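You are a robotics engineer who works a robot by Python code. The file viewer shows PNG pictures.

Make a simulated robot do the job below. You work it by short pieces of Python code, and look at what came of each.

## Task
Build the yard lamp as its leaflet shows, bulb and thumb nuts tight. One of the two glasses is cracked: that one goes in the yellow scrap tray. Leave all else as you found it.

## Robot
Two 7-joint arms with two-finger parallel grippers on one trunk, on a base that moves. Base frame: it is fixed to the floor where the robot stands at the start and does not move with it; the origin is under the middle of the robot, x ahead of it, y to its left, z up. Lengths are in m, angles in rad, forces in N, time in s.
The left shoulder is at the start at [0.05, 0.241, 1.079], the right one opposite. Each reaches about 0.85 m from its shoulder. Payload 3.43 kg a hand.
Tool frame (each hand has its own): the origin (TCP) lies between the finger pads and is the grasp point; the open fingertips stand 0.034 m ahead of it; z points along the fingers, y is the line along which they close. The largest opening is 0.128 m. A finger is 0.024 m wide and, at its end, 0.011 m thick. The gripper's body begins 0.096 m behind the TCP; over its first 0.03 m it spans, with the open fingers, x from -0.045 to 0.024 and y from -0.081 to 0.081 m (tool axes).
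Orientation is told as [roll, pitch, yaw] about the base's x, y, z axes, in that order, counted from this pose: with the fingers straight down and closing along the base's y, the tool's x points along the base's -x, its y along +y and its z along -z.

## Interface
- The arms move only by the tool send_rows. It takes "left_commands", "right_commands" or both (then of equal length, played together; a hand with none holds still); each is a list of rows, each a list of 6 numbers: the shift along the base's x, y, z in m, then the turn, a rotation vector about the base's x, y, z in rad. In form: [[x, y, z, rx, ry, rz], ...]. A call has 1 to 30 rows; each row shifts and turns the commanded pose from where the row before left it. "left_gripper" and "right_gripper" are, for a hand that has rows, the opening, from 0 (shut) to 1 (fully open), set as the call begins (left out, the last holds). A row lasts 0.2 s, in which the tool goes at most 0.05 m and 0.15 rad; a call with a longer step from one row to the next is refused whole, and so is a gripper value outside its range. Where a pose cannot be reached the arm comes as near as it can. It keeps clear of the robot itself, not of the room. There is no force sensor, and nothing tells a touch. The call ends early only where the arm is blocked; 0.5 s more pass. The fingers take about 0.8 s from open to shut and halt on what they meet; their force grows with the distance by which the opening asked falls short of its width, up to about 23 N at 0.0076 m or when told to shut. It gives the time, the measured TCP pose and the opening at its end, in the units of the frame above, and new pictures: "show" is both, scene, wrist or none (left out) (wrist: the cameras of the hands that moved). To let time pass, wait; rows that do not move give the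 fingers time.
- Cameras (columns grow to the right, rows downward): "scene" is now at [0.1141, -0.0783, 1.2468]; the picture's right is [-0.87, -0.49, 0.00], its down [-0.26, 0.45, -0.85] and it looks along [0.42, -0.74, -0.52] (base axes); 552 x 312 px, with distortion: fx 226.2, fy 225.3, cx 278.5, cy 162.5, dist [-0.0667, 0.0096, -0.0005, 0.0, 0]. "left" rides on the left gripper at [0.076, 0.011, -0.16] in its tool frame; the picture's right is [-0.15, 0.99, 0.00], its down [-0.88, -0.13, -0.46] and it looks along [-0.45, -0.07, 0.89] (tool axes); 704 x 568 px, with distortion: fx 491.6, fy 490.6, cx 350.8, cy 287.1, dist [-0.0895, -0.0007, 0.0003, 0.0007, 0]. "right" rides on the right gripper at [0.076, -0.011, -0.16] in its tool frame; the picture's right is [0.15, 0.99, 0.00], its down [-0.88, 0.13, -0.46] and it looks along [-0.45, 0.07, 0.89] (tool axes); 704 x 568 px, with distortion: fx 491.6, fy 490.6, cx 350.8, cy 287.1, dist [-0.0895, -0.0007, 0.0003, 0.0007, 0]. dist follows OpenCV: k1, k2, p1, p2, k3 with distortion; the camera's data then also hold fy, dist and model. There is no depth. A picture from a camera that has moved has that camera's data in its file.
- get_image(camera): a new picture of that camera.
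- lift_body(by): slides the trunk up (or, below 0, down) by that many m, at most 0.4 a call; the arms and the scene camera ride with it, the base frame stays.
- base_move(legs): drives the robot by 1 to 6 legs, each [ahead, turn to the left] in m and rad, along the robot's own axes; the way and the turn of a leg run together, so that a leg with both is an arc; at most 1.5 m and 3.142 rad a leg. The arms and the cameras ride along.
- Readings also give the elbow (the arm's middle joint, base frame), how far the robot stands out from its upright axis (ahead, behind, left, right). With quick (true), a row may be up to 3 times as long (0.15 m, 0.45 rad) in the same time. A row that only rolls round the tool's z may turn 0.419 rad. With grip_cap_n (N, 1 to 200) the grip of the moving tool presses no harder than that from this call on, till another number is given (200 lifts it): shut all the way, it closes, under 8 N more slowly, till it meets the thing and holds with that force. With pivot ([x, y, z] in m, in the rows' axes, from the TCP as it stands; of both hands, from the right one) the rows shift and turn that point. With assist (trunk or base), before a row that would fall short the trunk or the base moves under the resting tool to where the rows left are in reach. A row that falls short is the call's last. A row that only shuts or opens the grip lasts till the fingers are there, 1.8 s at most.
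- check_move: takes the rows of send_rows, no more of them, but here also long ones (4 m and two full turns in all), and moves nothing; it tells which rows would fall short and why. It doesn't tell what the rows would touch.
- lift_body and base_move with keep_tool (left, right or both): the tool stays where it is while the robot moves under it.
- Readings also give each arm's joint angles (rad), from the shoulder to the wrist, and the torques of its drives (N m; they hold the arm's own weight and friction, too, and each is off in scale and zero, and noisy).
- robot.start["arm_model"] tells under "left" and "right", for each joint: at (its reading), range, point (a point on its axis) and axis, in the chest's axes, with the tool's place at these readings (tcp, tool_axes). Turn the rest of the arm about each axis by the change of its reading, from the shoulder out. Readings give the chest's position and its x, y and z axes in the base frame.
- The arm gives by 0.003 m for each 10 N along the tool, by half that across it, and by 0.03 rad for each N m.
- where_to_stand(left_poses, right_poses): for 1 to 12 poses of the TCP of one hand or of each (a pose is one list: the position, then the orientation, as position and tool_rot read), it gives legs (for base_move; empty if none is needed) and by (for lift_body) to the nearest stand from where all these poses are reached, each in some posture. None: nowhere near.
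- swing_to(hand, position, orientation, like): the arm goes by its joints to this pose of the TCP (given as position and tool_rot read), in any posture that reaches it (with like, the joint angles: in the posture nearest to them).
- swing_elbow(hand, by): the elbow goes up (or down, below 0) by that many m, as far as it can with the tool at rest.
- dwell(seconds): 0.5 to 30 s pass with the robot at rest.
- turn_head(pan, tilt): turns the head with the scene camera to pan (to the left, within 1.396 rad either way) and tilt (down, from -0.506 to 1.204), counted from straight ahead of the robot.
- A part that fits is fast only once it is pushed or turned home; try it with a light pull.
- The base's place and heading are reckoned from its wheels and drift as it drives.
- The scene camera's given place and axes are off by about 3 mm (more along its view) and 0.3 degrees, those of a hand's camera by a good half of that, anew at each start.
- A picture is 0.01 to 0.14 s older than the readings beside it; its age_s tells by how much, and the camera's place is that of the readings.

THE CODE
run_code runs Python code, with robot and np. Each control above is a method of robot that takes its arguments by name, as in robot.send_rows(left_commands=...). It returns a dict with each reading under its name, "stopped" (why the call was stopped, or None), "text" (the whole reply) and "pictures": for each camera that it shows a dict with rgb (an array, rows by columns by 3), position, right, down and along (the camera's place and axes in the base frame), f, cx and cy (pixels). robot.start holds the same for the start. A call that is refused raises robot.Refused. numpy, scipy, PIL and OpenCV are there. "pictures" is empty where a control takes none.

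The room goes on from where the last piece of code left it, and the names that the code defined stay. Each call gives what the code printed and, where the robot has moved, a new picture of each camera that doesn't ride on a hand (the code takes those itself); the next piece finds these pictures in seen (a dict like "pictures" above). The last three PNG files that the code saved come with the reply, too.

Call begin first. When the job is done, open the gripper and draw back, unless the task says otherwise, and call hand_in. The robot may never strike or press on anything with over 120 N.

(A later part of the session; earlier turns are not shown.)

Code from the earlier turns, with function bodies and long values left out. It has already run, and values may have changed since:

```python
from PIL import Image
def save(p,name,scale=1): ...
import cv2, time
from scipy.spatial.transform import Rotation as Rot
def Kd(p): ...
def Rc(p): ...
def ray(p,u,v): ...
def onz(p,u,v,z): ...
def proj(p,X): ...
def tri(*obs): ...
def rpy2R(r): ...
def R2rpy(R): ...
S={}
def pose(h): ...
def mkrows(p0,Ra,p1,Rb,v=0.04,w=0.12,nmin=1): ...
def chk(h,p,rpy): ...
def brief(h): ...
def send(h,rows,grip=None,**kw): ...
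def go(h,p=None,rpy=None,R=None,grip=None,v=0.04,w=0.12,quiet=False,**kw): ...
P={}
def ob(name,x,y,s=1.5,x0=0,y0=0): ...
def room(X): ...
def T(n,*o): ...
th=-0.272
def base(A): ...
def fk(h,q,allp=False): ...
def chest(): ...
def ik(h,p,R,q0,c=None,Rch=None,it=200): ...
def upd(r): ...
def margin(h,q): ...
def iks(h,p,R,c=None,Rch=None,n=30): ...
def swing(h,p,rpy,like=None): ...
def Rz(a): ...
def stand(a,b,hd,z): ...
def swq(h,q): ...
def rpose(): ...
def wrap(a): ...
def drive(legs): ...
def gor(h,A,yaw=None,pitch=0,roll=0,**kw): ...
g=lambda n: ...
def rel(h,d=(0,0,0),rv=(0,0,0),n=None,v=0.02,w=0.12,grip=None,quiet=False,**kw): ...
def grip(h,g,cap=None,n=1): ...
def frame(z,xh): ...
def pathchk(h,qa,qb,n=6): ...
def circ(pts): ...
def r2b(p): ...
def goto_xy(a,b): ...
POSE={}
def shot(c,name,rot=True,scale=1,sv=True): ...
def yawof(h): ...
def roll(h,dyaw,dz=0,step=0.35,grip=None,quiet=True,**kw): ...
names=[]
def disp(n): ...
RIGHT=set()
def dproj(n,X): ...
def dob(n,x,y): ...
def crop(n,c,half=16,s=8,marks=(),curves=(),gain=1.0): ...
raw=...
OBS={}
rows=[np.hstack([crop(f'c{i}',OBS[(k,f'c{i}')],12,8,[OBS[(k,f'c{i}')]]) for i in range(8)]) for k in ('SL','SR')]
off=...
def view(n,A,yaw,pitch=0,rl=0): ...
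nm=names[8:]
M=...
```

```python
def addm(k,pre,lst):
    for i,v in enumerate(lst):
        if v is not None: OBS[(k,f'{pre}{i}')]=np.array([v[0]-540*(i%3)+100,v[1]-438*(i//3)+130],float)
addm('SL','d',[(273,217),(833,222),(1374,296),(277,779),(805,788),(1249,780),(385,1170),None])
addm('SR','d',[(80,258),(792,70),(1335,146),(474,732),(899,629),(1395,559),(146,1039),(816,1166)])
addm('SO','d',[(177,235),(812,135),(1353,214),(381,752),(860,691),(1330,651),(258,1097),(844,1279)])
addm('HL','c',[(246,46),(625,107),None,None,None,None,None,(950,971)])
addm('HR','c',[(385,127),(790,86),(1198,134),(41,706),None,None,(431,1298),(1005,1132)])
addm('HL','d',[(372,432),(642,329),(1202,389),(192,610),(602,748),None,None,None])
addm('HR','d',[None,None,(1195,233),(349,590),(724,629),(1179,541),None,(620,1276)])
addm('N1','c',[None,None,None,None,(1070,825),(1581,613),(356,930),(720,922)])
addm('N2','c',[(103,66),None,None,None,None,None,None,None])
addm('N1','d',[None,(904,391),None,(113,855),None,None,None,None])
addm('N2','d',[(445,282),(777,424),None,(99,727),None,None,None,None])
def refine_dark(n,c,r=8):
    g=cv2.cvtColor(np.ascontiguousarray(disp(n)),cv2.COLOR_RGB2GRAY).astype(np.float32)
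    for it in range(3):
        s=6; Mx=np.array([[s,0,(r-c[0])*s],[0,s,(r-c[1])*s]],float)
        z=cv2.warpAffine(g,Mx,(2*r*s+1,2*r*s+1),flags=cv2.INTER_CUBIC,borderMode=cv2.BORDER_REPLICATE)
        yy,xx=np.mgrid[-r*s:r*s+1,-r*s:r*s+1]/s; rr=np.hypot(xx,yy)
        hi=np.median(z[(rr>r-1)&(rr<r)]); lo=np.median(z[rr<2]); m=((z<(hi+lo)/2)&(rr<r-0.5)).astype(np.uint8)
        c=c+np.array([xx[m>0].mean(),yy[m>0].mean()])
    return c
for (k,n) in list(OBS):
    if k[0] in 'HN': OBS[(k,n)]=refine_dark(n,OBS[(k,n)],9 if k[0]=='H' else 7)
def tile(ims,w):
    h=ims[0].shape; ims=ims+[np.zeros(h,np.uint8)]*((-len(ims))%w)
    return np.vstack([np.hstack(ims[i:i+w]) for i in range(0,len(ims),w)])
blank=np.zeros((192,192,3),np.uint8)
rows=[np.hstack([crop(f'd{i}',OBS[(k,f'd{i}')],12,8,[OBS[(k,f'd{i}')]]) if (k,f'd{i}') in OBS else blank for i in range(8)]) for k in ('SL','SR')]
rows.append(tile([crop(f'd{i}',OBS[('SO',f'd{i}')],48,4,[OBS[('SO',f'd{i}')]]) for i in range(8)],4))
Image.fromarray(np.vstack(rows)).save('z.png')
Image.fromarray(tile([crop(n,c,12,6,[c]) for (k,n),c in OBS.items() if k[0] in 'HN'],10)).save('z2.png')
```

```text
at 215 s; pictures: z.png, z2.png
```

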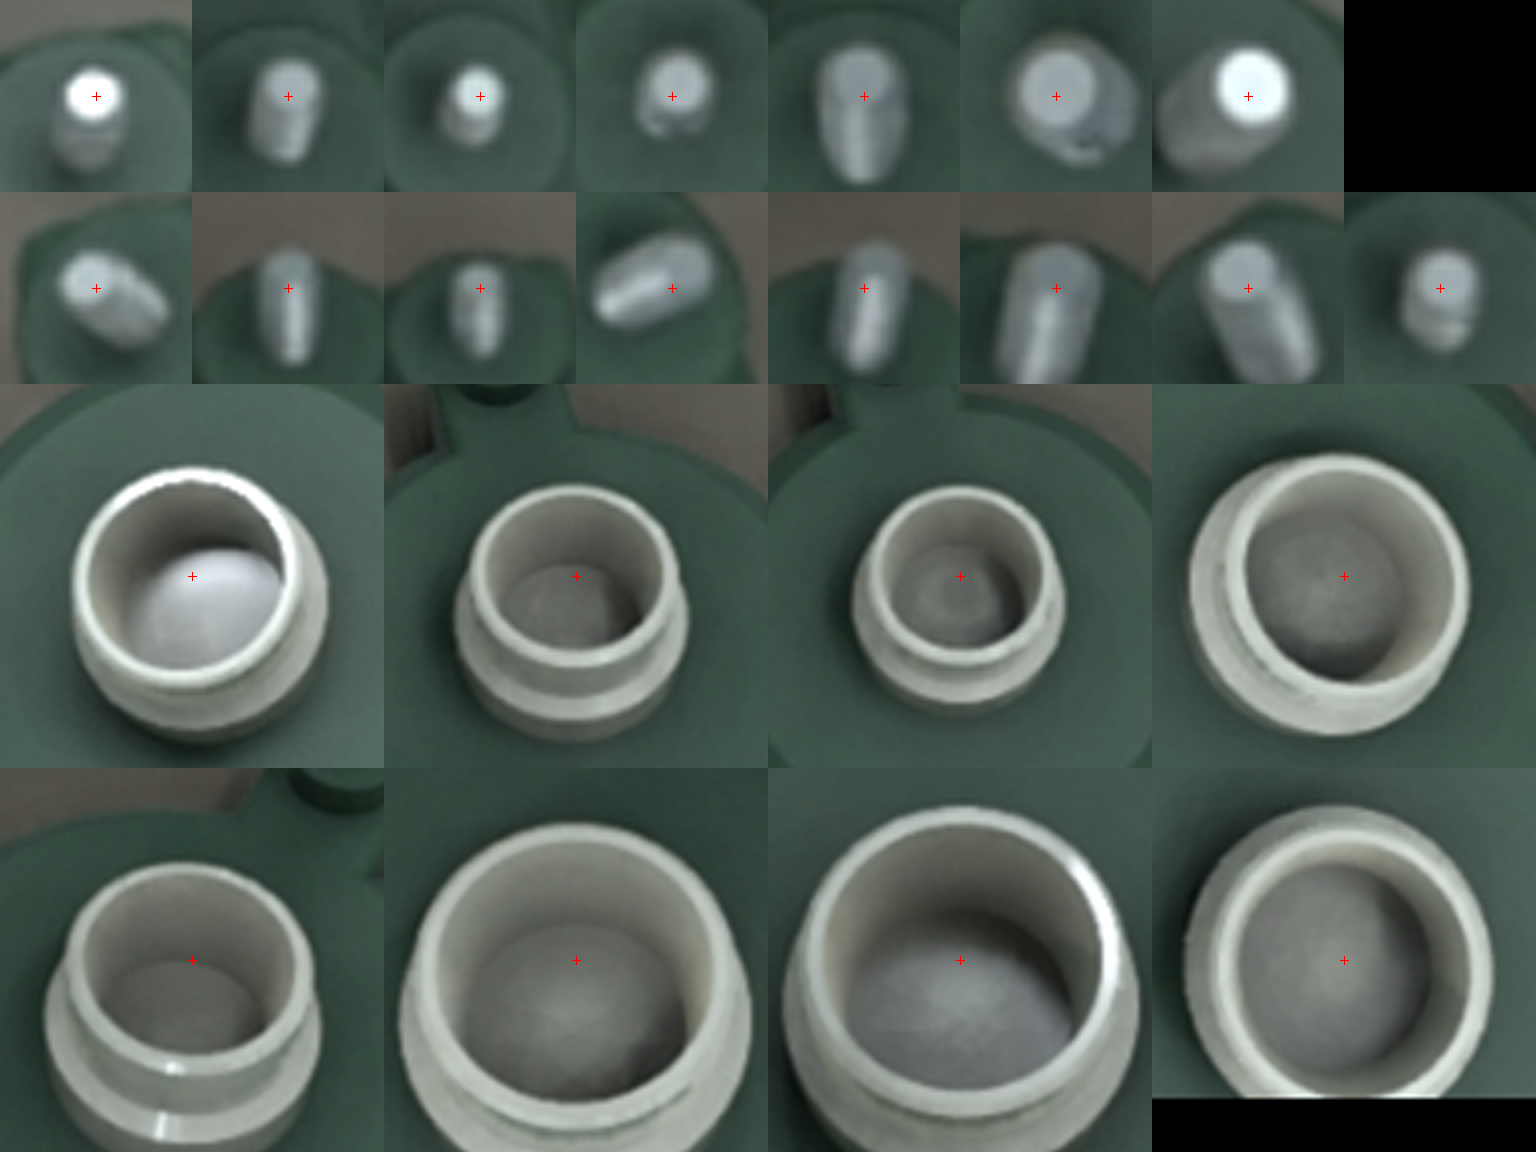

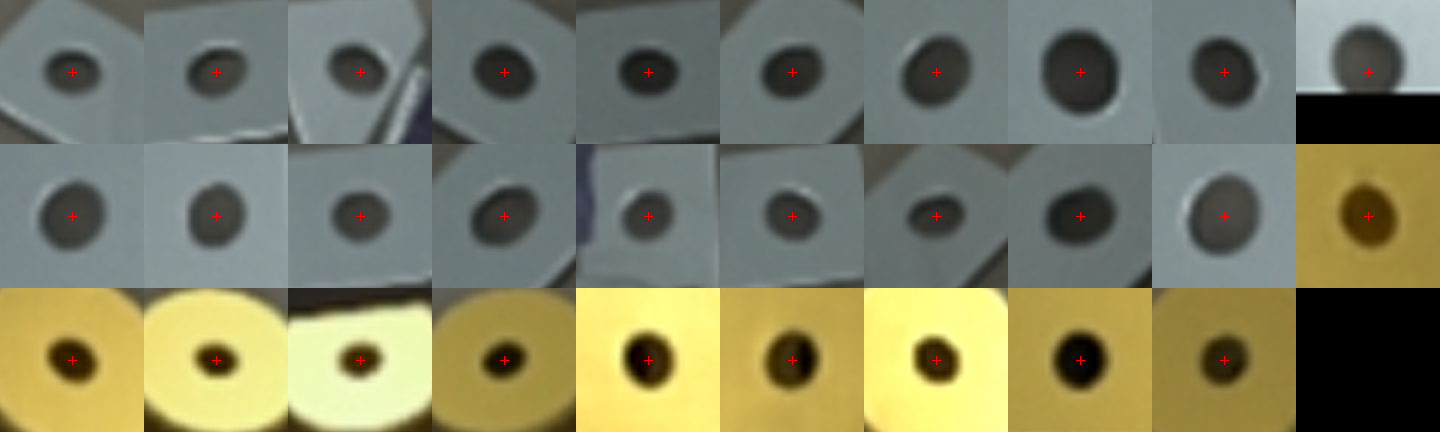

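```python
off={'SL':[(-0.4,-0.25),(0.6,-1.25),(-0.1,-0.6),(0.75,-1.6),(-0.25,-2.75),(0.1,-1),(0.6,-1.25)],
'SR':[(-1,-1.4),(0.1,-2.25),(-0.4,-0.6),(1.75,-2.6),(1.75,-2.75),(0.4,-1.9),(-0.6,-2.25),(0.6,-1.1)],
'SO':[(-1.4,0),(-0.25,-0.4),(0,-0.5),(1.6,0),(-0.5,1.6),(-0.25,2.9),(0.4,-0.25),(2.1,1)]}
for k in off:
    for i,o in enumerate(off[k]): OBS[(k,f'd{i}')]=OBS[(k,f'd{i}')]+o
del OBS[('HL','d0')]
for n in names[:4]:
    p,R=POSE[n]; print(R.T@(P[n]['position']-p), Rot.from_matrix(R.T@Rc(P[n])).as_rotvec())
CT0=np.mean([POSE[n][1].T@(P[n]['position']-POSE[n][0]) for n in names],0)
CR0=Rot.from_matrix([POSE[n][1].T@Rc(P[n]) for n in names]).mean().as_matrix()
from scipy.optimize import least_squares
KK,DD=Kd(P['c0'])
def pj(Xc):
    x=Xc[...,0]/Xc[...,2]; y=Xc[...,1]/Xc[...,2]; r2=x*x+y*y; k=1+DD[0]*r2+DD[1]*r2*r2
    xd=x*k+2*DD[2]*x*y+DD[3]*(r2+2*x*x); yd=y*k+DD[2]*(r2+2*y*y)+2*DD[3]*x*y
    return np.stack([703-(KK[0,0]*xd+KK[0,2]),567-(KK[1,1]*yd+KK[1,2])],-1)
RV=lambda v: cv2.Rodrigues(np.asarray(v,float))[0]
def toolpose(n):  # from the picture's own camera data
    R=Rc(P[n])@CR0.T; return np.array(P[n]['position'])-R@CT0,R
def BA(OBS,zprior={}):
    ks=sorted({k for k,n in OBS}); ns=sorted({n for k,n in OBS})
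    X0=np.array([tri(*[dob(n,*c) for (kk,n),c in OBS.items() if kk==k])[0] for k in ks])
    TP={n:toolpose(n) for n in ns}
    def f(x):
        he=x[:6]; X=x[6:6+3*len(ks)].reshape(-1,3); V=x[6+3*len(ks):].reshape(-1,6)
        res=[he[:3]/0.002,he[3:]/0.004,(V[:,:3]/0.0007).ravel(),(V[:,3:]/0.002).ravel()]
        cams={}
        for i,n in enumerate(ns):
            p,R=TP[n]; R=RV(V[i,3:])@R; p=p+V[i,:3]; cams[n]=(p+R@(CT0+he[:3]),R@CR0@RV(he[3:]))
        for (k,n),c in OBS.items():
            o,R=cams[n]; res.append((pj(R.T@(X[ks.index(k)]-o))-c)/0.4)
        for k,(z,s) in zprior.items(): res.append([(X[ks.index(k),2]-z)/s])
        return np.concatenate(res)
    s=least_squares(f,np.r_[np.zeros(6),X0.ravel(),np.zeros(6*len(ns))],x_scale=0.001)
    x=s.x; cov=np.linalg.inv(s.jac.T@s.jac); sd=np.sqrt(np.diag(cov))
    V=x[6+3*len(ks):].reshape(-1,6)
    print('cost',2*s.cost,'n',len(s.fun)-len(x),'he',x[:6],'sd',sd[:6]); print('pose noise',V.std(0))
    out={k:x[6+3*i:9+3*i] for i,k in enumerate(ks)}
    for i,k in enumerate(ks): print(k,out[k],sd[6+3*i:9+3*i],room(out[k]))
    return x[:6],out,{n:V[i] for i,n in enumerate(ns)}
HE,PT,VV=BA(OBS)
HE,PT,VV=BA(OBS,{'HL':(0.7630,0.0008),'HR':(0.7630,0.0008)})
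print(np.linalg.norm(PT['SL']-PT['SR']),np.linalg.norm(PT['HL']-PT['HR']),(PT['SL']+PT['SR'])/2-PT['SO'])
```

```text
[ 0.0758  0.0105 -0.1591] [-0.3469 -0.4035  1.68  ]
[ 0.0748  0.0118 -0.1597] [-0.3463 -0.4048  1.6833]
[ 0.0755  0.0121 -0.1584] [-0.3501 -0.4054  1.6797]
[ 0.0754  0.0114 -0.1575] [-0.3483 -0.4033  1.6806]
cost 49.247282239550415 n 129 he [ 0.0029  0.0023 -0.0006  0.0005 -0.      0.002 ] sd [0.0005 0.0004 0.0017 0.0015 0.0016 0.0026]
pose noise [0.0004 0.0004 0.0004 0.0006 0.0005 0.0008]
HL [ 0.6409 -0.7391  0.7606] [0.0007 0.0006 0.002 ] [ 0.8159 -0.5398  0.7606]
HR [ 0.6047 -0.8658  0.7611] [0.0006 0.0005 0.002 ] [ 0.8151 -0.6715  0.7611]
N1 [ 0.4904 -0.6266  0.7721] [0.0006 0.0007 0.0019] [ 0.6407 -0.4718  0.7721]
N2 [ 0.5755 -0.643   0.7719] [0.0006 0.0007 0.002 ] [ 0.7271 -0.4647  0.7719]
SL [ 0.4894 -0.7439  0.8111] [0.0003 0.0003 0.0018] [ 0.6713 -0.5851  0.8111]
SO [ 0.4761 -0.8084  0.8158] [0.0002 0.0002 0.0018] [ 0.6757 -0.6508  0.8158]
SR [ 0.4629 -0.8729  0.811 ] [0.0003 0.0004 0.0018] [ 0.6804 -0.7165  0.811 ]
cost 50.58789859545814 n 131 he [ 0.0028  0.0023 -0.0018  0.0001  0.      0.0018] sd [0.0005 0.0004 0.0012 0.0014 0.0016 0.0026]
pose noise [0.0004 0.0004 0.0005 0.0006 0.0005 0.0008]
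HL [ 0.6405 -0.7392  0.7626] [0.0006 0.0006 0.0006] [ 0.8156 -0.5399  0.7626]
HR [ 0.6045 -0.8656  0.7631] [0.0005 0.0005 0.0006] [ 0.8148 -0.6714  0.7631]
N1 [ 0.4903 -0.6269  0.774 ] [0.0006 0.0006 0.0008] [ 0.6407 -0.4721  0.774 ]
N2 [ 0.5753 -0.6432  0.7738] [0.0006 0.0006 0.0009] [ 0.7269 -0.465   0.7738]
SL [ 0.4894 -0.744   0.8129] [0.0003 0.0003 0.0007] [ 0.6712 -0.5852  0.8129]
SO [ 0.4761 -0.8084  0.8175] [0.0002 0.0002 0.0007] [ 0.6757 -0.6508  0.8175]
SR [ 0.4629 -0.8728  0.8128] [0.0003 0.0003 0.0007] [ 0.6804 -0.7163  0.8128]
0.13147045077320196 0.1314672170559175 [ 0.0001  0.     -0.0047]
at 215 s; pictures: none, as the robot has not moved
```

```python
def setcam(n,p,R):
    q=P[n]; C=R@CR0@RV(HE[3:]); q['position']=p+R@(CT0+HE[:3]); q['right'],q['down'],q['along']=C[:,0],C[:,1],C[:,2]; TOOL[n]=(p,R)
TOOL={}
for n in names:
    p,R=toolpose(n); setcam(n,p+VV[n][:3],RV(VV[n][3:])@R)
_shot=shot
def shot(c,name,rot=True,scale=1,sv=True):
    p=_shot(c,name,rot,scale,sv)
    if c=='right': RIGHT.add(name)
    if c=='left':
        a,Ra=toolpose(name); b,Rb=POSE[name]
        setcam(name,(a+b)/2,Rot.from_matrix([Ra,Rb]).mean().as_matrix())
    return p
def view(n,A,yaw,pitch=0,rl=0,sv=False,scale=1.5):
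    gor('left',A,yaw,pitch,rl,quiet=True); upd(robot.dwell(seconds=0.6)); shot('left',n,sv=sv,scale=scale); brief('left')
view('e0',[0.745,-0.78,0.94],-1.57,sv=True)
view('e1',[0.72,-0.73,0.93],-0.9,-0.2,sv=True)
view('e2',[0.74,-0.74,0.93],-2.1,sv=True)
```

```text
left [0.5076, -0.9497, 0.9422] [0.005, -0.003, -1.843] w 0.1279 q [1.471, 0.576, -1.435, 1.419, 1.47, -1.637, 0.185] elb [0.6222, -0.6709, 1.1592] stop None t 216.2
left [0.4989, -0.8962, 0.9262] [-0.001, -0.201, -1.171] w 0.1279 q [1.426, 0.806, -1.457, 1.89, 1.297, -1.517, 1.103] elb [0.6584, -0.6116, 1.1475] stop None t 218.4
left [0.5154, -0.913, 0.9319] [0.001, 0.001, -2.369] w 0.1279 q [1.499, 0.702, -1.497, 1.592, 1.517, -1.6, -0.288] elb [0.6434, -0.6419, 1.1578] stop None t 221.6
at 222 s; pictures: scene, e0.png, e1.png, e2.png
```

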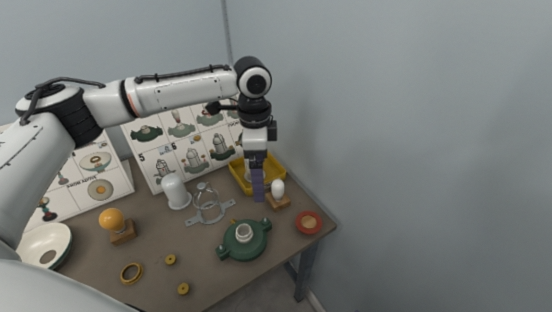

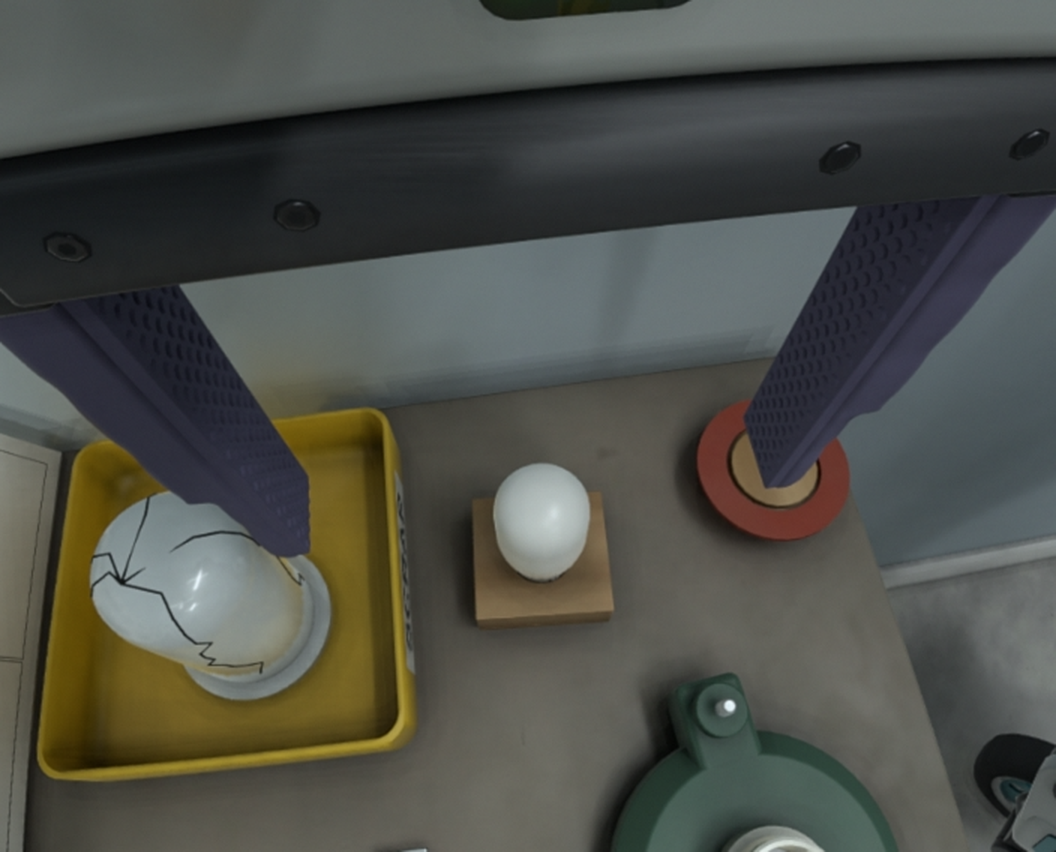

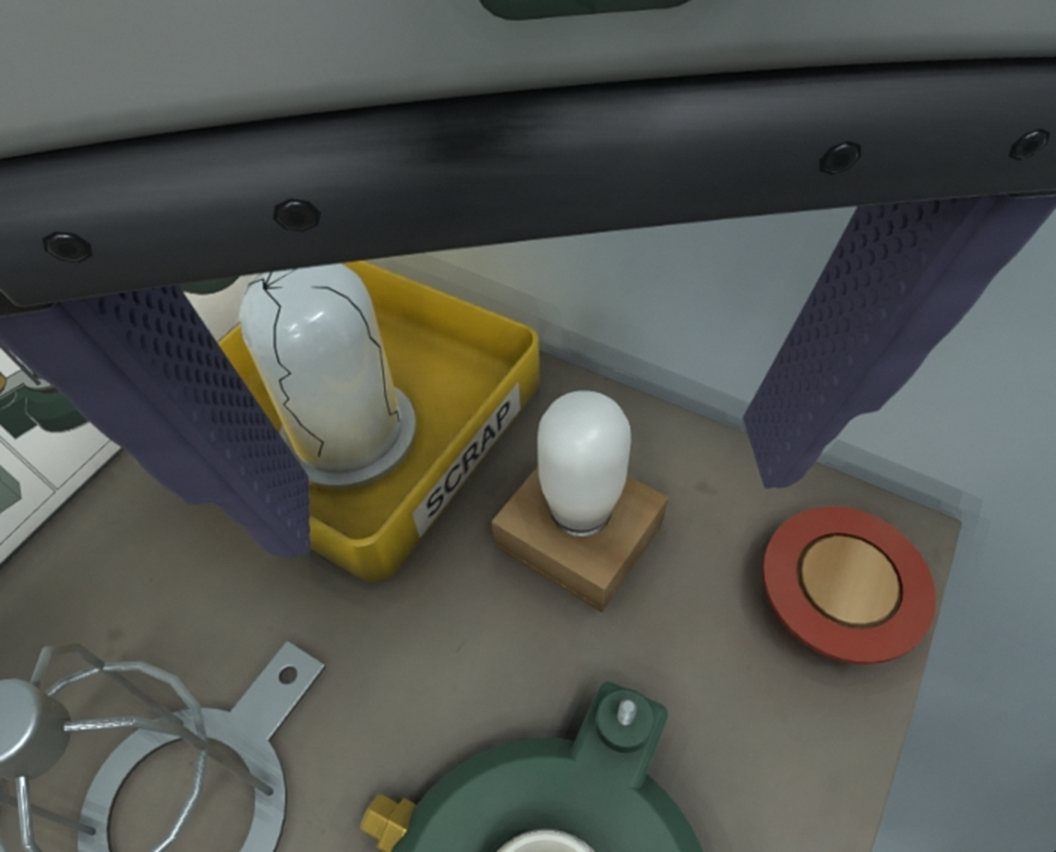

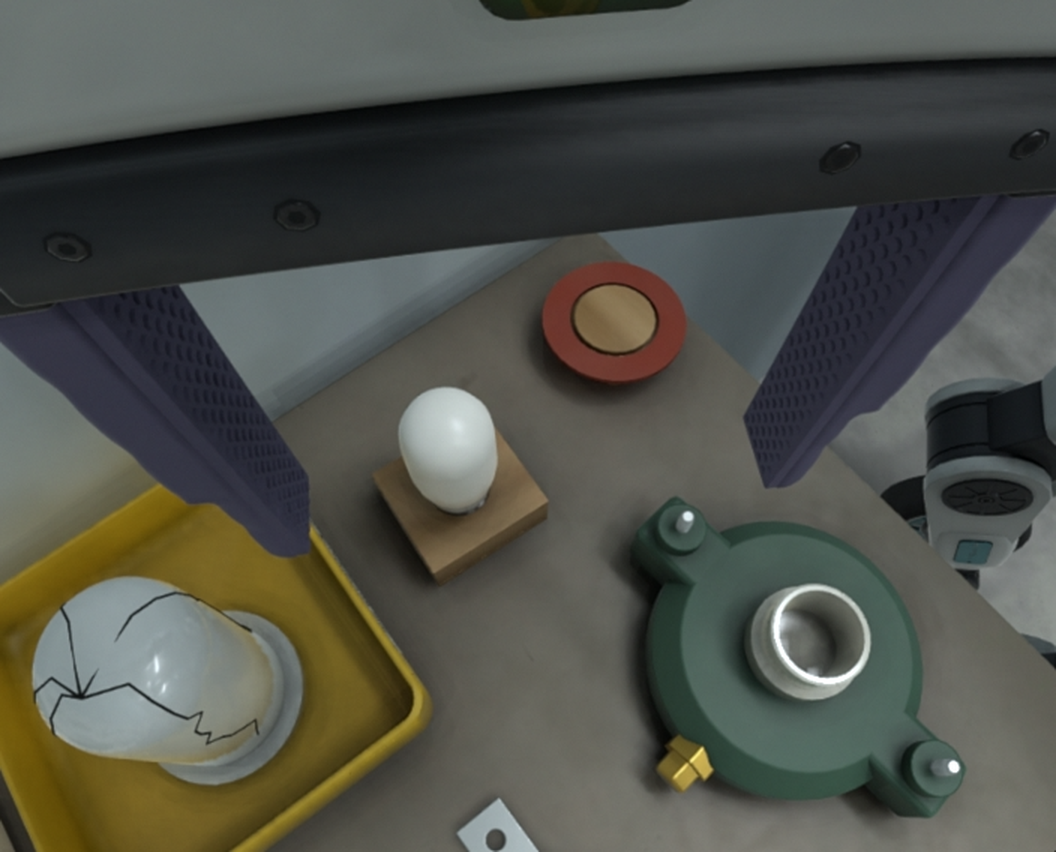

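```python
from scipy.ndimage import map_coordinates, gaussian_filter
def rays(n,pts):
    pts=np.array(pts,float).reshape(-1,2)
    if n not in RIGHT and P[n]['rgb'].shape[1]==704: pts=np.array([703,567])-pts
    K,d=Kd(P[n]); x=cv2.undistortPointsIter(pts.reshape(-1,1,2),K,d,None,None,(3,50,1e-9)).reshape(-1,2)
    D=np.c_[x,np.ones(len(x))]@Rc(P[n]).T; return np.array(P[n]['position']),D/np.linalg.norm(D,axis=1)[:,None]
def outline(n,c,rmin,rmax,ch=lambda a:a[...,2],nang=72,sign=-1):
    g=gaussian_filter(ch(disp(n).astype(float)),0.7); out=[]
    rr=np.arange(rmin,rmax,0.2)
    for a in np.linspace(0,2*np.pi,nang,endpoint=False):
        v=map_coordinates(g,[c[1]+rr*np.sin(a),c[0]+rr*np.cos(a)],order=3,prefilter=False,mode='nearest')
        gr=sign*np.gradient(v); i=np.argmax(gr); out.append([c[0]+rr[i]*np.cos(a),c[1]+rr[i]*np.sin(a)])
    return np.array(out)
def segdist(o,D,A,B):
    ts=np.linspace(0,1,120); Q=A+ts[:,None]*(B-A)-o
    d=np.linalg.norm(np.cross(D[:,None,:],Q[None]),axis=2); i=d.argmin(1); return d.min(1),ts[i]
B0=tri(ob('e0',542,512),ob('e1',584,436),ob('e2',446,434))[0]; print(B0,room(B0))
bn=['e0','e1','e2','d2','d4','d7']
ED={}
for n in bn:
    c=dproj(n,B0-[0,0,0.008])[0]; s=491/np.linalg.norm(B0-P[n]['position'])
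    ED[n]=outline(n,c,0.012*s,0.034*s)
def fitcaps(ED,x0,L=0.026):
    def f(x):
        A=x[:3]; B=A+L*np.array([x[3],x[4],-1]); res=[]
        for n,e in ED.items():
            o,D=rays(n,e); d,t=segdist(o,D,A,B); res.append((d-x[5])[keep[n]])
        return np.concatenate(res)/0.0003
    x=np.array(x0,float)
    for it in range(2):
        keep={}
        for n,e in ED.items():
            o,D=rays(n,e); d,t=segdist(o,D,x[:3],x[:3]+L*np.array([x[3],x[4],-1])); keep[n]=(t<0.95)&(abs(d-x[5])<0.003)
        s=least_squares(f,x,loss='soft_l1',x_scale=[1e-3]*3+[.03,.03,1e-3]); x=s.x
    print(x,'rms mm',np.sqrt(np.mean(s.fun**2))*0.3); return x,keep
xb,keep=fitcaps(ED,np.r_[B0,0,0,0.018]); print(room(xb[:3]))
Image.fromarray(tile([crop(n,ED[n].mean(0),60,3,curves=[ED[n][keep[n]]]) for n in bn],3)).save('z.png')
for a,b,c in [((476,618),(492,524),(374,480))]: pass
T('block c1',ob('e0',613,613),ob('e1',604,592),ob('e2',547,503))
T('block c2',ob('e0',477,620),ob('e1',492,524),ob('e2',435,573))
T('block c3',ob('e0',601,492),ob('e1',667,499))
T('block c4',ob('e0',473,499),ob('e2',374,478))
```

```text
[ 0.4985 -0.9659  0.8356] [ 0.7397 -0.7965  0.8356]
[ 0.4988 -0.9652  0.8365  0.0006 -0.0094  0.0185] rms mm 0.44663108107305816
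[ 0.7398 -0.7957  0.8365]
block c1 [ 0.4803 -0.9292  0.7778] [0.0011, 0.0002, 0.001] room [ 0.7123 -0.766   0.7778]
block c2 [ 0.5359 -0.9501  0.7785] [0.0005, 0.0002, 0.0006] room [ 0.7714 -0.7712  0.7785]
block c3 [ 0.4606 -0.9803  0.7811] [0.0003, 0.0003] room [ 0.7071 -0.8205  0.7811]
block c4 [ 0.5149 -1.0078  0.7651] [0.0002, 0.0002] room [ 0.7667 -0.8324  0.7651]
at 222 s; pictures: z.png
```

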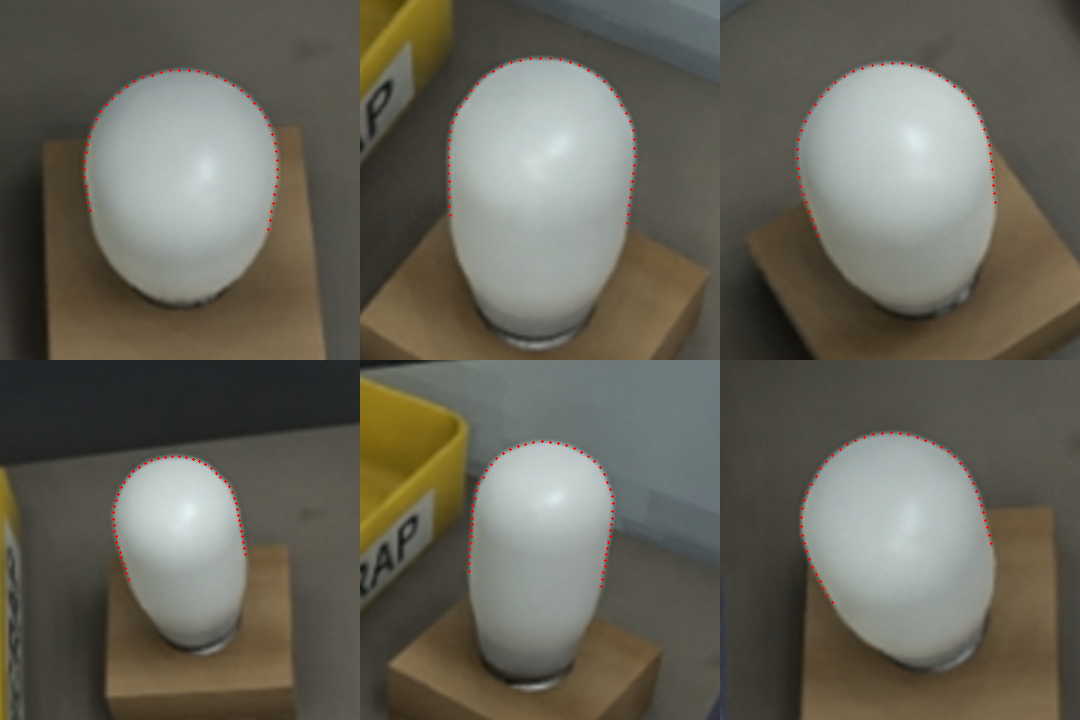

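```python
YW=-1.5708+th
go('left',[xb[0],xb[1],0.92],[0,0,YW],grip=0.058/0.128)
go('left',[xb[0],xb[1],0.843],[0,0,YW],v=0.02)
upd(robot.dwell(seconds=0.6)); brief('left')
shot('left','e3',scale=1.5)
def caps_in_tool(n,z0,r=0.0185,L=0.026,guess=None,show=True):
    p,R=TOOL[n]; A0=p+R@np.array([0,0,z0]) if guess is None else guess
    c=dproj(n,A0+R[:,2]*0.008)[0]; s=491/np.linalg.norm(A0-P[n]['position'])
    e=outline(n,c,0.012*s,0.034*s); o,D=rays(n,e); ax=R[:,2]
    x=R.T@(A0-p)
    for it in range(2):
        A=p+R@x; d,t=segdist(o,D,A,A+L*ax); k=(t<0.95)&(abs(d-r)<0.003)
        s_=least_squares(lambda x:(segdist(o,D,p+R@x,p+R@x+L*ax)[0]-r)[k]/0.0002,x,loss='soft_l1',x_scale=1e-3); x=s_.x
    print('bulb in tool',x,'rms',np.sqrt(np.mean(s_.fun**2))*0.2,'world',p+R@x)
    if show: Image.fromarray(crop(n,c,90,4,curves=[e[k]])).save('z.png')
    return x
xt=caps_in_tool('e3',0.0065)
p,R=TOOL['e3']; print('predicted',R.T@(xb[:3]-p))
```

```text
left [0.4982, -0.962, 0.9196] [-0.006, -0.001, -1.842] w 0.058 q [1.473, 0.522, -1.48, 1.347, 1.484, -1.592, 0.171] elb [0.6106, -0.6838, 1.1485] stop None t 223.5
left [0.4983, -0.9661, 0.8418] [0.003, 0.003, -1.843] w 0.058 q [1.347, 0.487, -1.531, 1.276, 1.396, -1.456, 0.147] elb [0.5982, -0.6875, 1.1162] stop None t 224.8
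left [0.4985, -0.9662, 0.8423] [0.003, 0.001, -1.843] w 0.058 q [1.347, 0.489, -1.531, 1.278, 1.396, -1.456, 0.147] elb [0.6025, -0.6859, 1.1181] stop None t 225.4
bulb in tool [0.0014 0.0002 0.0066] rms 0.3555226868453943 world [ 0.4989 -0.9646  0.8365]
predicted [0.0007 0.0002 0.0066]
at 225 s; pictures: scene, e3.png, z.png
```

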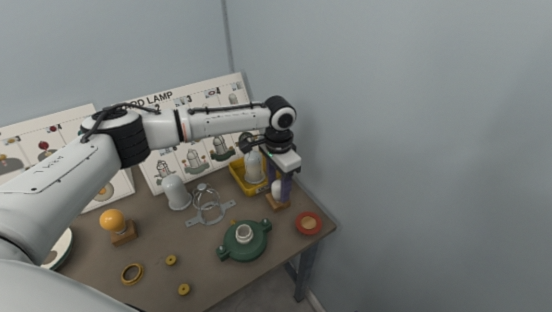

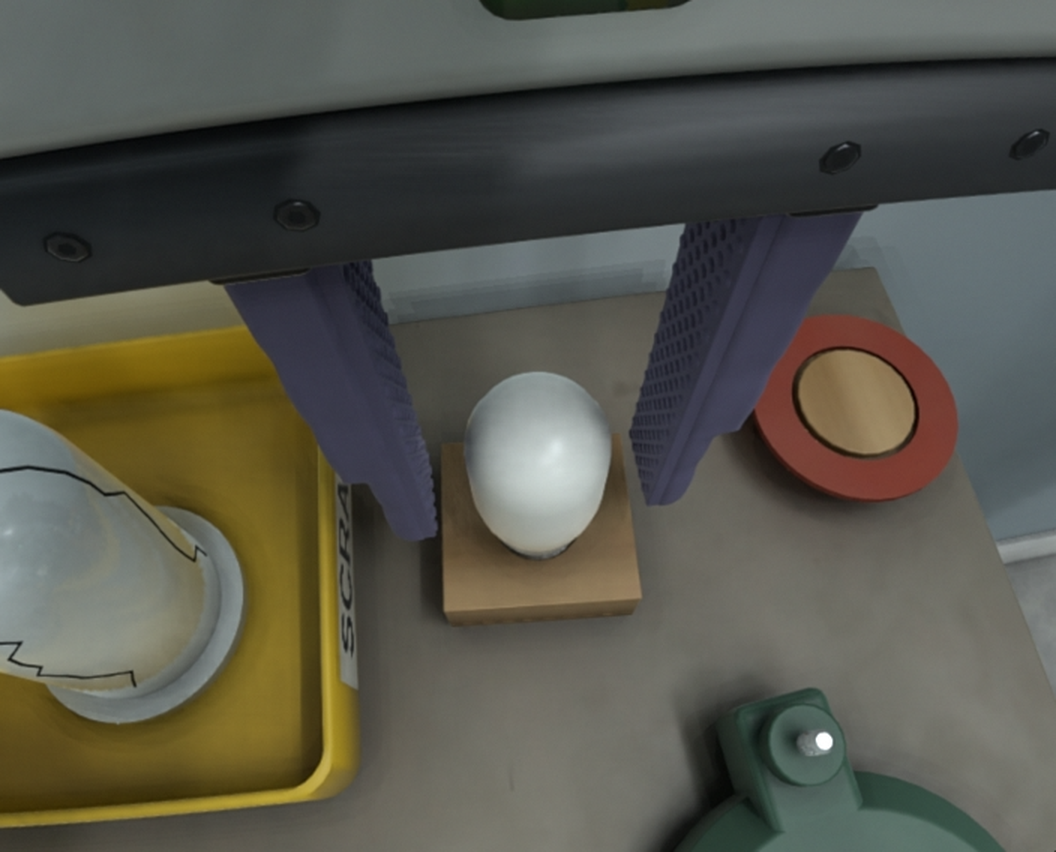

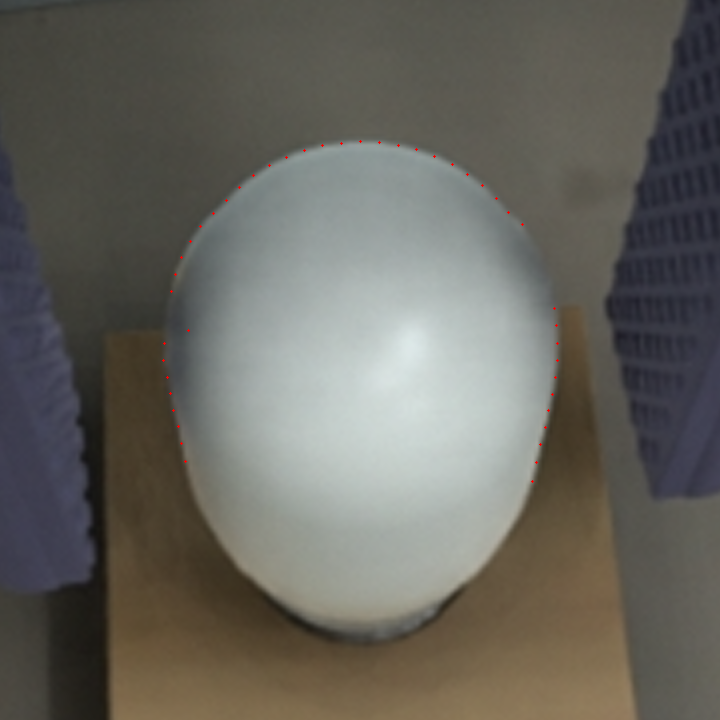

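```python
p,R=pose('left')
rel('left',R@np.array([0.001,0.0002,0]))
grip('left',0,cap=16)
ZB=S['left_position'][2]
shot('left','e4',sv=False); caps_in_tool('e4',0.0065,show=False)
rel('left',[0,0,0.03],v=0.008)
shot('left','e5',scale=1.2)
rel('left',[0,0,0.07],v=0.025)
upd(robot.dwell(seconds=0.5))
shot('left','e6',scale=1.2); caps_in_tool('e6',0.0065,show=False)
```

```text
left [0.4983, -0.9654, 0.843] [0.003, 0.001, -1.843] w 0.058 tq [15.34, 0.36, 4.99, 1.62, -0.05, 0.01, 0.01] 
left width 0.0358 [0.4982, -0.9653, 0.8429]
bulb in tool [0.0007 0.0003 0.0061] rms 0.44550123793626456 world [ 0.4995 -0.9649  0.8373]
left [0.4985, -0.9671, 0.8732] [0.005, 0.001, -1.843] w 0.0358 tq [16.25, -0.89, 5.55, 0.98, 0.02, -0.1, -0.01] 
left [0.4989, -0.9655, 0.9428] [0.003, 0.001, -1.843] w 0.0358 tq [16.25, -0.81, 5.48, 0.27, 0.04, -0.09, 0.02] 
bulb in tool [-0.0024 -0.001   0.011 ] rms 1.2621168812921524 world [ 0.4975 -0.968   0.9326]
at 231 s; pictures: scene, e5.png, e6.png
```

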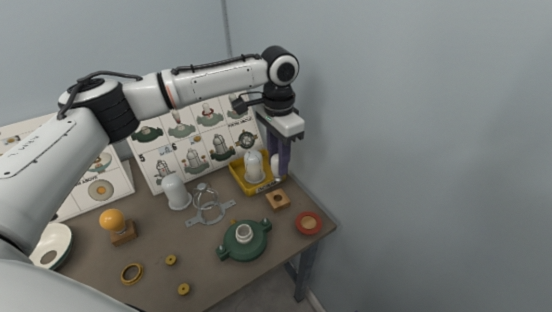

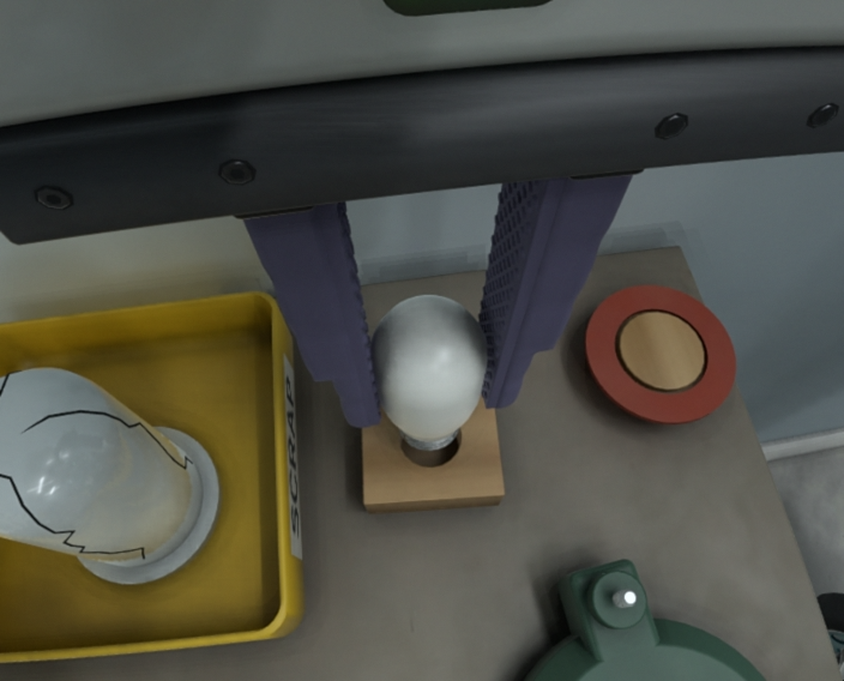

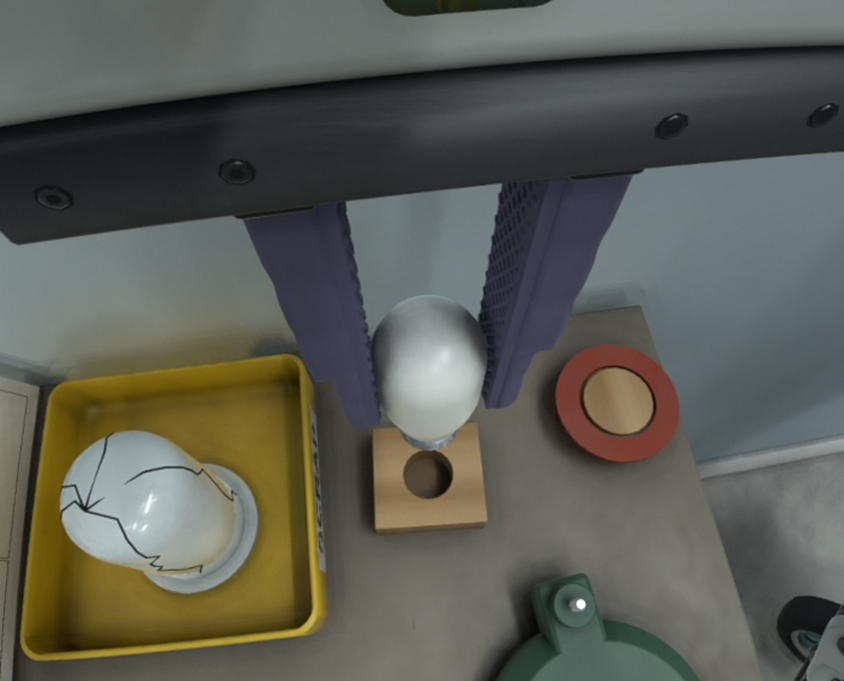

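```python
SO=PT['SO']
go('left',[SO[0],SO[1],0.935],[0,0,YW])
roll('left',2.3)
brief('left')
def rframe(yaw,el=0.0): return Rz(th)@frame([np.cos(yaw)*np.cos(el),np.sin(yaw)*np.cos(el),np.sin(el)],[0,0,1])
def chkR(h,p,R):
    p0,Ra=pose(h)
    r=robot.check_move(**{h+'_commands':[list(map(float,np.r_[np.array(p)-p0,Rot.from_matrix(R@Ra.T).as_rotvec()]))]}); print(r['text'])
chkR('right',base([0.54,-0.70,0.81]),rframe(0.35))
print(ik('right',base([0.54,-0.70,0.81]),rframe(0.35),S['right_joint angles']))
print(room(ik('right',base([0.54,-0.70,0.81]),rframe(0.35),S['right_joint angles'])[2]),room(S['right_elbow']))
```

```text
left [0.4739, -0.8096, 0.9341] [0.003, 0.001, -1.843] w 0.0358 q [1.47, 0.908, -1.473, 2.072, 1.522, -1.618, 0.511] elb [0.6744, -0.5834, 1.1568] stop None t 231.9
left [0.4754, -0.8095, 0.9352] [0.001, 0.002, 0.457] w 0.0358 q [1.424, 0.908, -1.428, 2.066, 1.508, -1.637, 2.801] elb [0.67, -0.5829, 1.1514] stop None t 233.8
every row is in reach
(array([-0.1717,  0.1563, -0.4372,  1.6476, -1.3704,  0.8329, -1.7671]), np.float64(2.0653725864546082e-05), array([-0.1182, -0.6373,  0.873 ]))
[ 0.0573 -0.6457  0.873 ] [-0.0848 -0.5484  0.9582]
at 234 s; pictures: scene
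```

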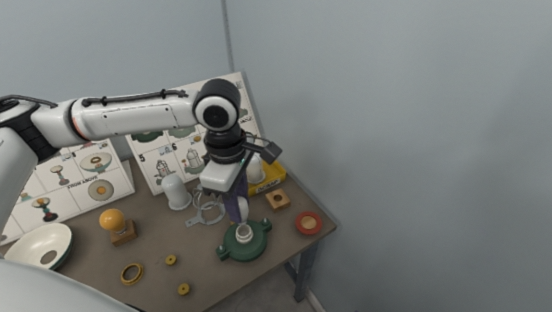

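```python
go('right',base([0.45,-0.72,0.83]),R=rframe(0.2)); print(room(S['right_elbow']))
go('right',base([0.53,-0.70,0.81]),R=rframe(0.3)); print(room(S['right_elbow']))
upd(robot.dwell(seconds=0.5))
shot('right','r0',scale=1.5)
```

```text
right [0.2415, -0.8119, 0.8293] [0.723, 1.569, -2.491] w 0.0 q [-0.473, 0.255, -0.25, 1.918, -1.302, 0.817, -1.81] elb [-0.1795, -0.5697, 0.8999] stop None t 235.2
[-0.0198 -0.597   0.8999]
right [0.3199, -0.8165, 0.8096] [1.525, 1.569, -1.586] w 0.0 q [-0.241, 0.154, -0.403, 1.7, -1.382, 0.813, -1.782] elb [-0.125, -0.6185, 0.8746] stop None t 236.3
[ 0.0458 -0.6293  0.8746]
at 237 s; pictures: scene, r0.png
```

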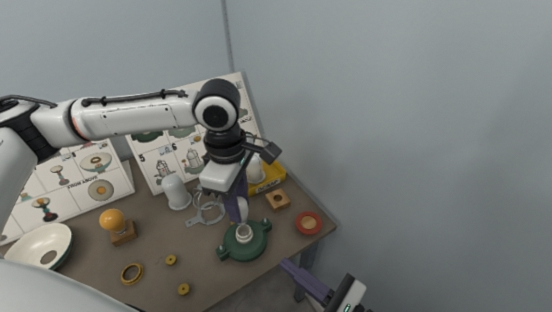

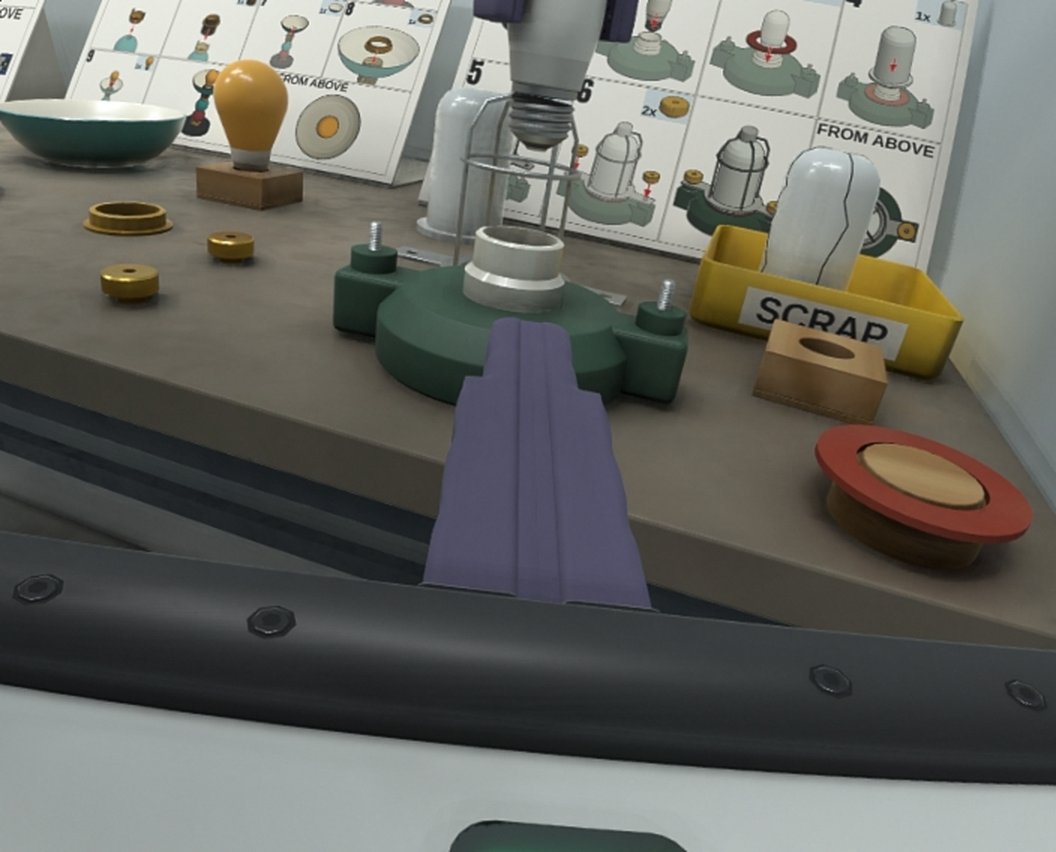

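```python
y=S['left_tool_rot'][2]
go('left',[SO[0],SO[1],0.902],[0,0,y],v=0.015)
upd(robot.dwell(seconds=0.6)); brief('left')
def ring(C,r,n=40,R=np.eye(3)):
    a=np.linspace(0,2*np.pi,n,endpoint=False); return C+np.c_[r*np.cos(a),r*np.sin(a),0*a]@R.T
def look(tag,half=100,s=3.5,C=None):
    C=SO if C is None else C
    shot('left',tag+'l',sv=False); shot('right',tag+'r',sv=False)
    p,R=TOOL[tag+'l']; print('tool',p,R2rpy(R),'rel',p-C)
    a=crop(tag+'l',dproj(tag+'l',C)[0],half*1.5,s/1.5,marks=dproj(tag+'l',[PT['SL'],PT['SR']]),curves=[dproj(tag+'l',ring(SO,0.0175))])
    b=crop(tag+'r',dproj(tag+'r',C+[0,0,0.008])[0],half,s)
    Image.fromarray(np.hstack([a,b])).save(tag+'.png')
look('i0')
n='i0l'; Image.fromarray(np.hstack([crop(n,dproj(n,PT[k])[0],12,16,marks=dproj(n,PT[k])) for k in('SL','SR')])).save('z.png')
```

```text
left [0.4759, -0.8083, 0.9042] [-0.004, 0.0, 0.452] w 0.0358 q [1.363, 0.908, -1.463, 2.07, 1.429, -1.583, 2.803] elb [0.6736, -0.5831, 1.1403] stop None t 237.7
left [0.4759, -0.8084, 0.9044] [-0.004, 0.0, 0.452] w 0.0358 q [1.363, 0.909, -1.461, 2.072, 1.429, -1.583, 2.803] elb [0.6736, -0.5831, 1.1403] stop None t 238.3
tool [ 0.476  -0.8078  0.9041] [-0.003  -0.0007  0.4523] rel [-0.      0.0006  0.0866]
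at 238 s; pictures: scene, i0.png, z.png
```

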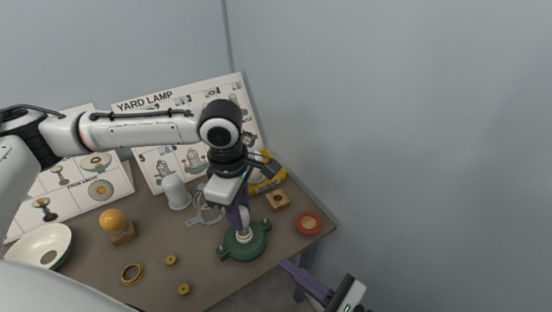

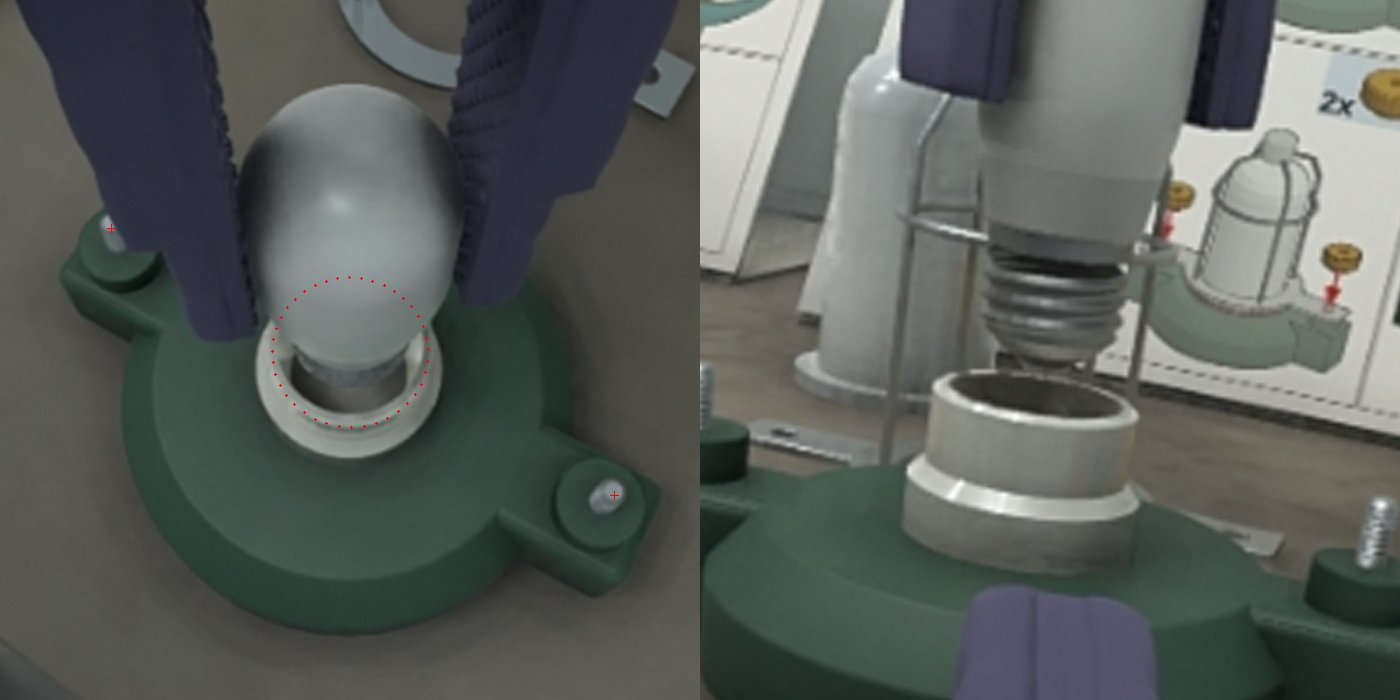

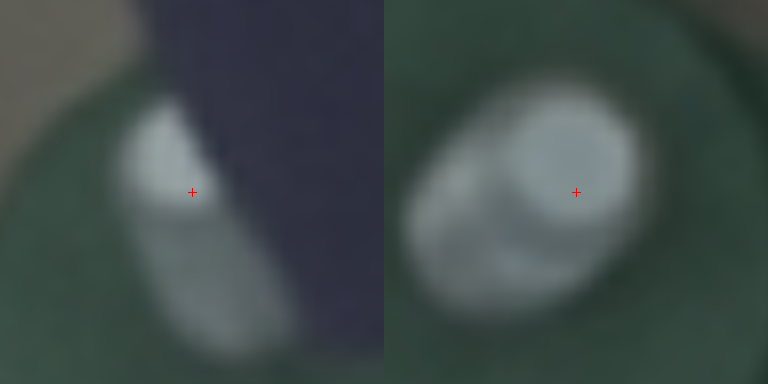

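```python
rel('left',[0.0012,0,-0.008])
zc=S['left_position'][2]
for i in range(9):
    rel('left',[0,0,-0.002]); zc-=0.002
    if S['left_position'][2]-zc>0.0028: break
print(zc)
look('i1')
```

```text
left [0.4755, -0.8075, 0.8953] [-0.002, -0.001, 0.456] w 0.0358 tq [11.38, 1.08, 5.48, 1.86, -0.1, 0.17, -0.03] 
left [0.4754, -0.8067, 0.8948] [-0.002, -0.001, 0.456] w 0.0358 tq [11.17, 0.1, 5.33, 1.23, -0.15, 0.12, 0.03] 
left [0.4756, -0.8066, 0.8907] [-0.003, 0.0, 0.453] w 0.0358 tq [11.1, 0.04, 5.29, 0.96, -0.06, 0.14, 0.01] 
left [0.4769, -0.8066, 0.8893] [-0.003, 0.0, 0.453] w 0.0358 tq [11.33, 1.32, 5.31, 1.25, -0.03, 0.13, 0.04] 
left [0.4779, -0.8086, 0.8874] [-0.004, 0.0, 0.457] w 0.0358 tq [11.26, 0.2, 5.33, 1.21, -0.04, 0.17, -0.01] 
left [0.4767, -0.807, 0.8855] [-0.004, 0.001, 0.454] w 0.0358 tq [11.24, 0.69, 5.61, 0.7, -0.05, 0.11, 0.03] 
left [0.4757, -0.8073, 0.8839] [-0.003, -0.003, 0.456] w 0.036 tq [10.38, -0.18, 4.46, 1.7, 0.07, 0.44, 0.09] 
left [0.4758, -0.8072, 0.8839] [-0.003, -0.001, 0.456] w 0.0354 tq [8.67, -0.32, 3.47, 0.61, -0.06, 0.39, 0.02] 
left [0.4758, -0.8073, 0.8839] [-0.003, -0.003, 0.456] w 0.0354 tq [7.79, -0.62, 2.2, 0.06, -0.31, 0.63, 0.03] 
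0.8793
tool [ 0.4772 -0.8075  0.8841] [-0.0026 -0.0027  0.4549] rel [0.0012 0.0009 0.0666]
at 243 s; pictures: scene, i1.png
```

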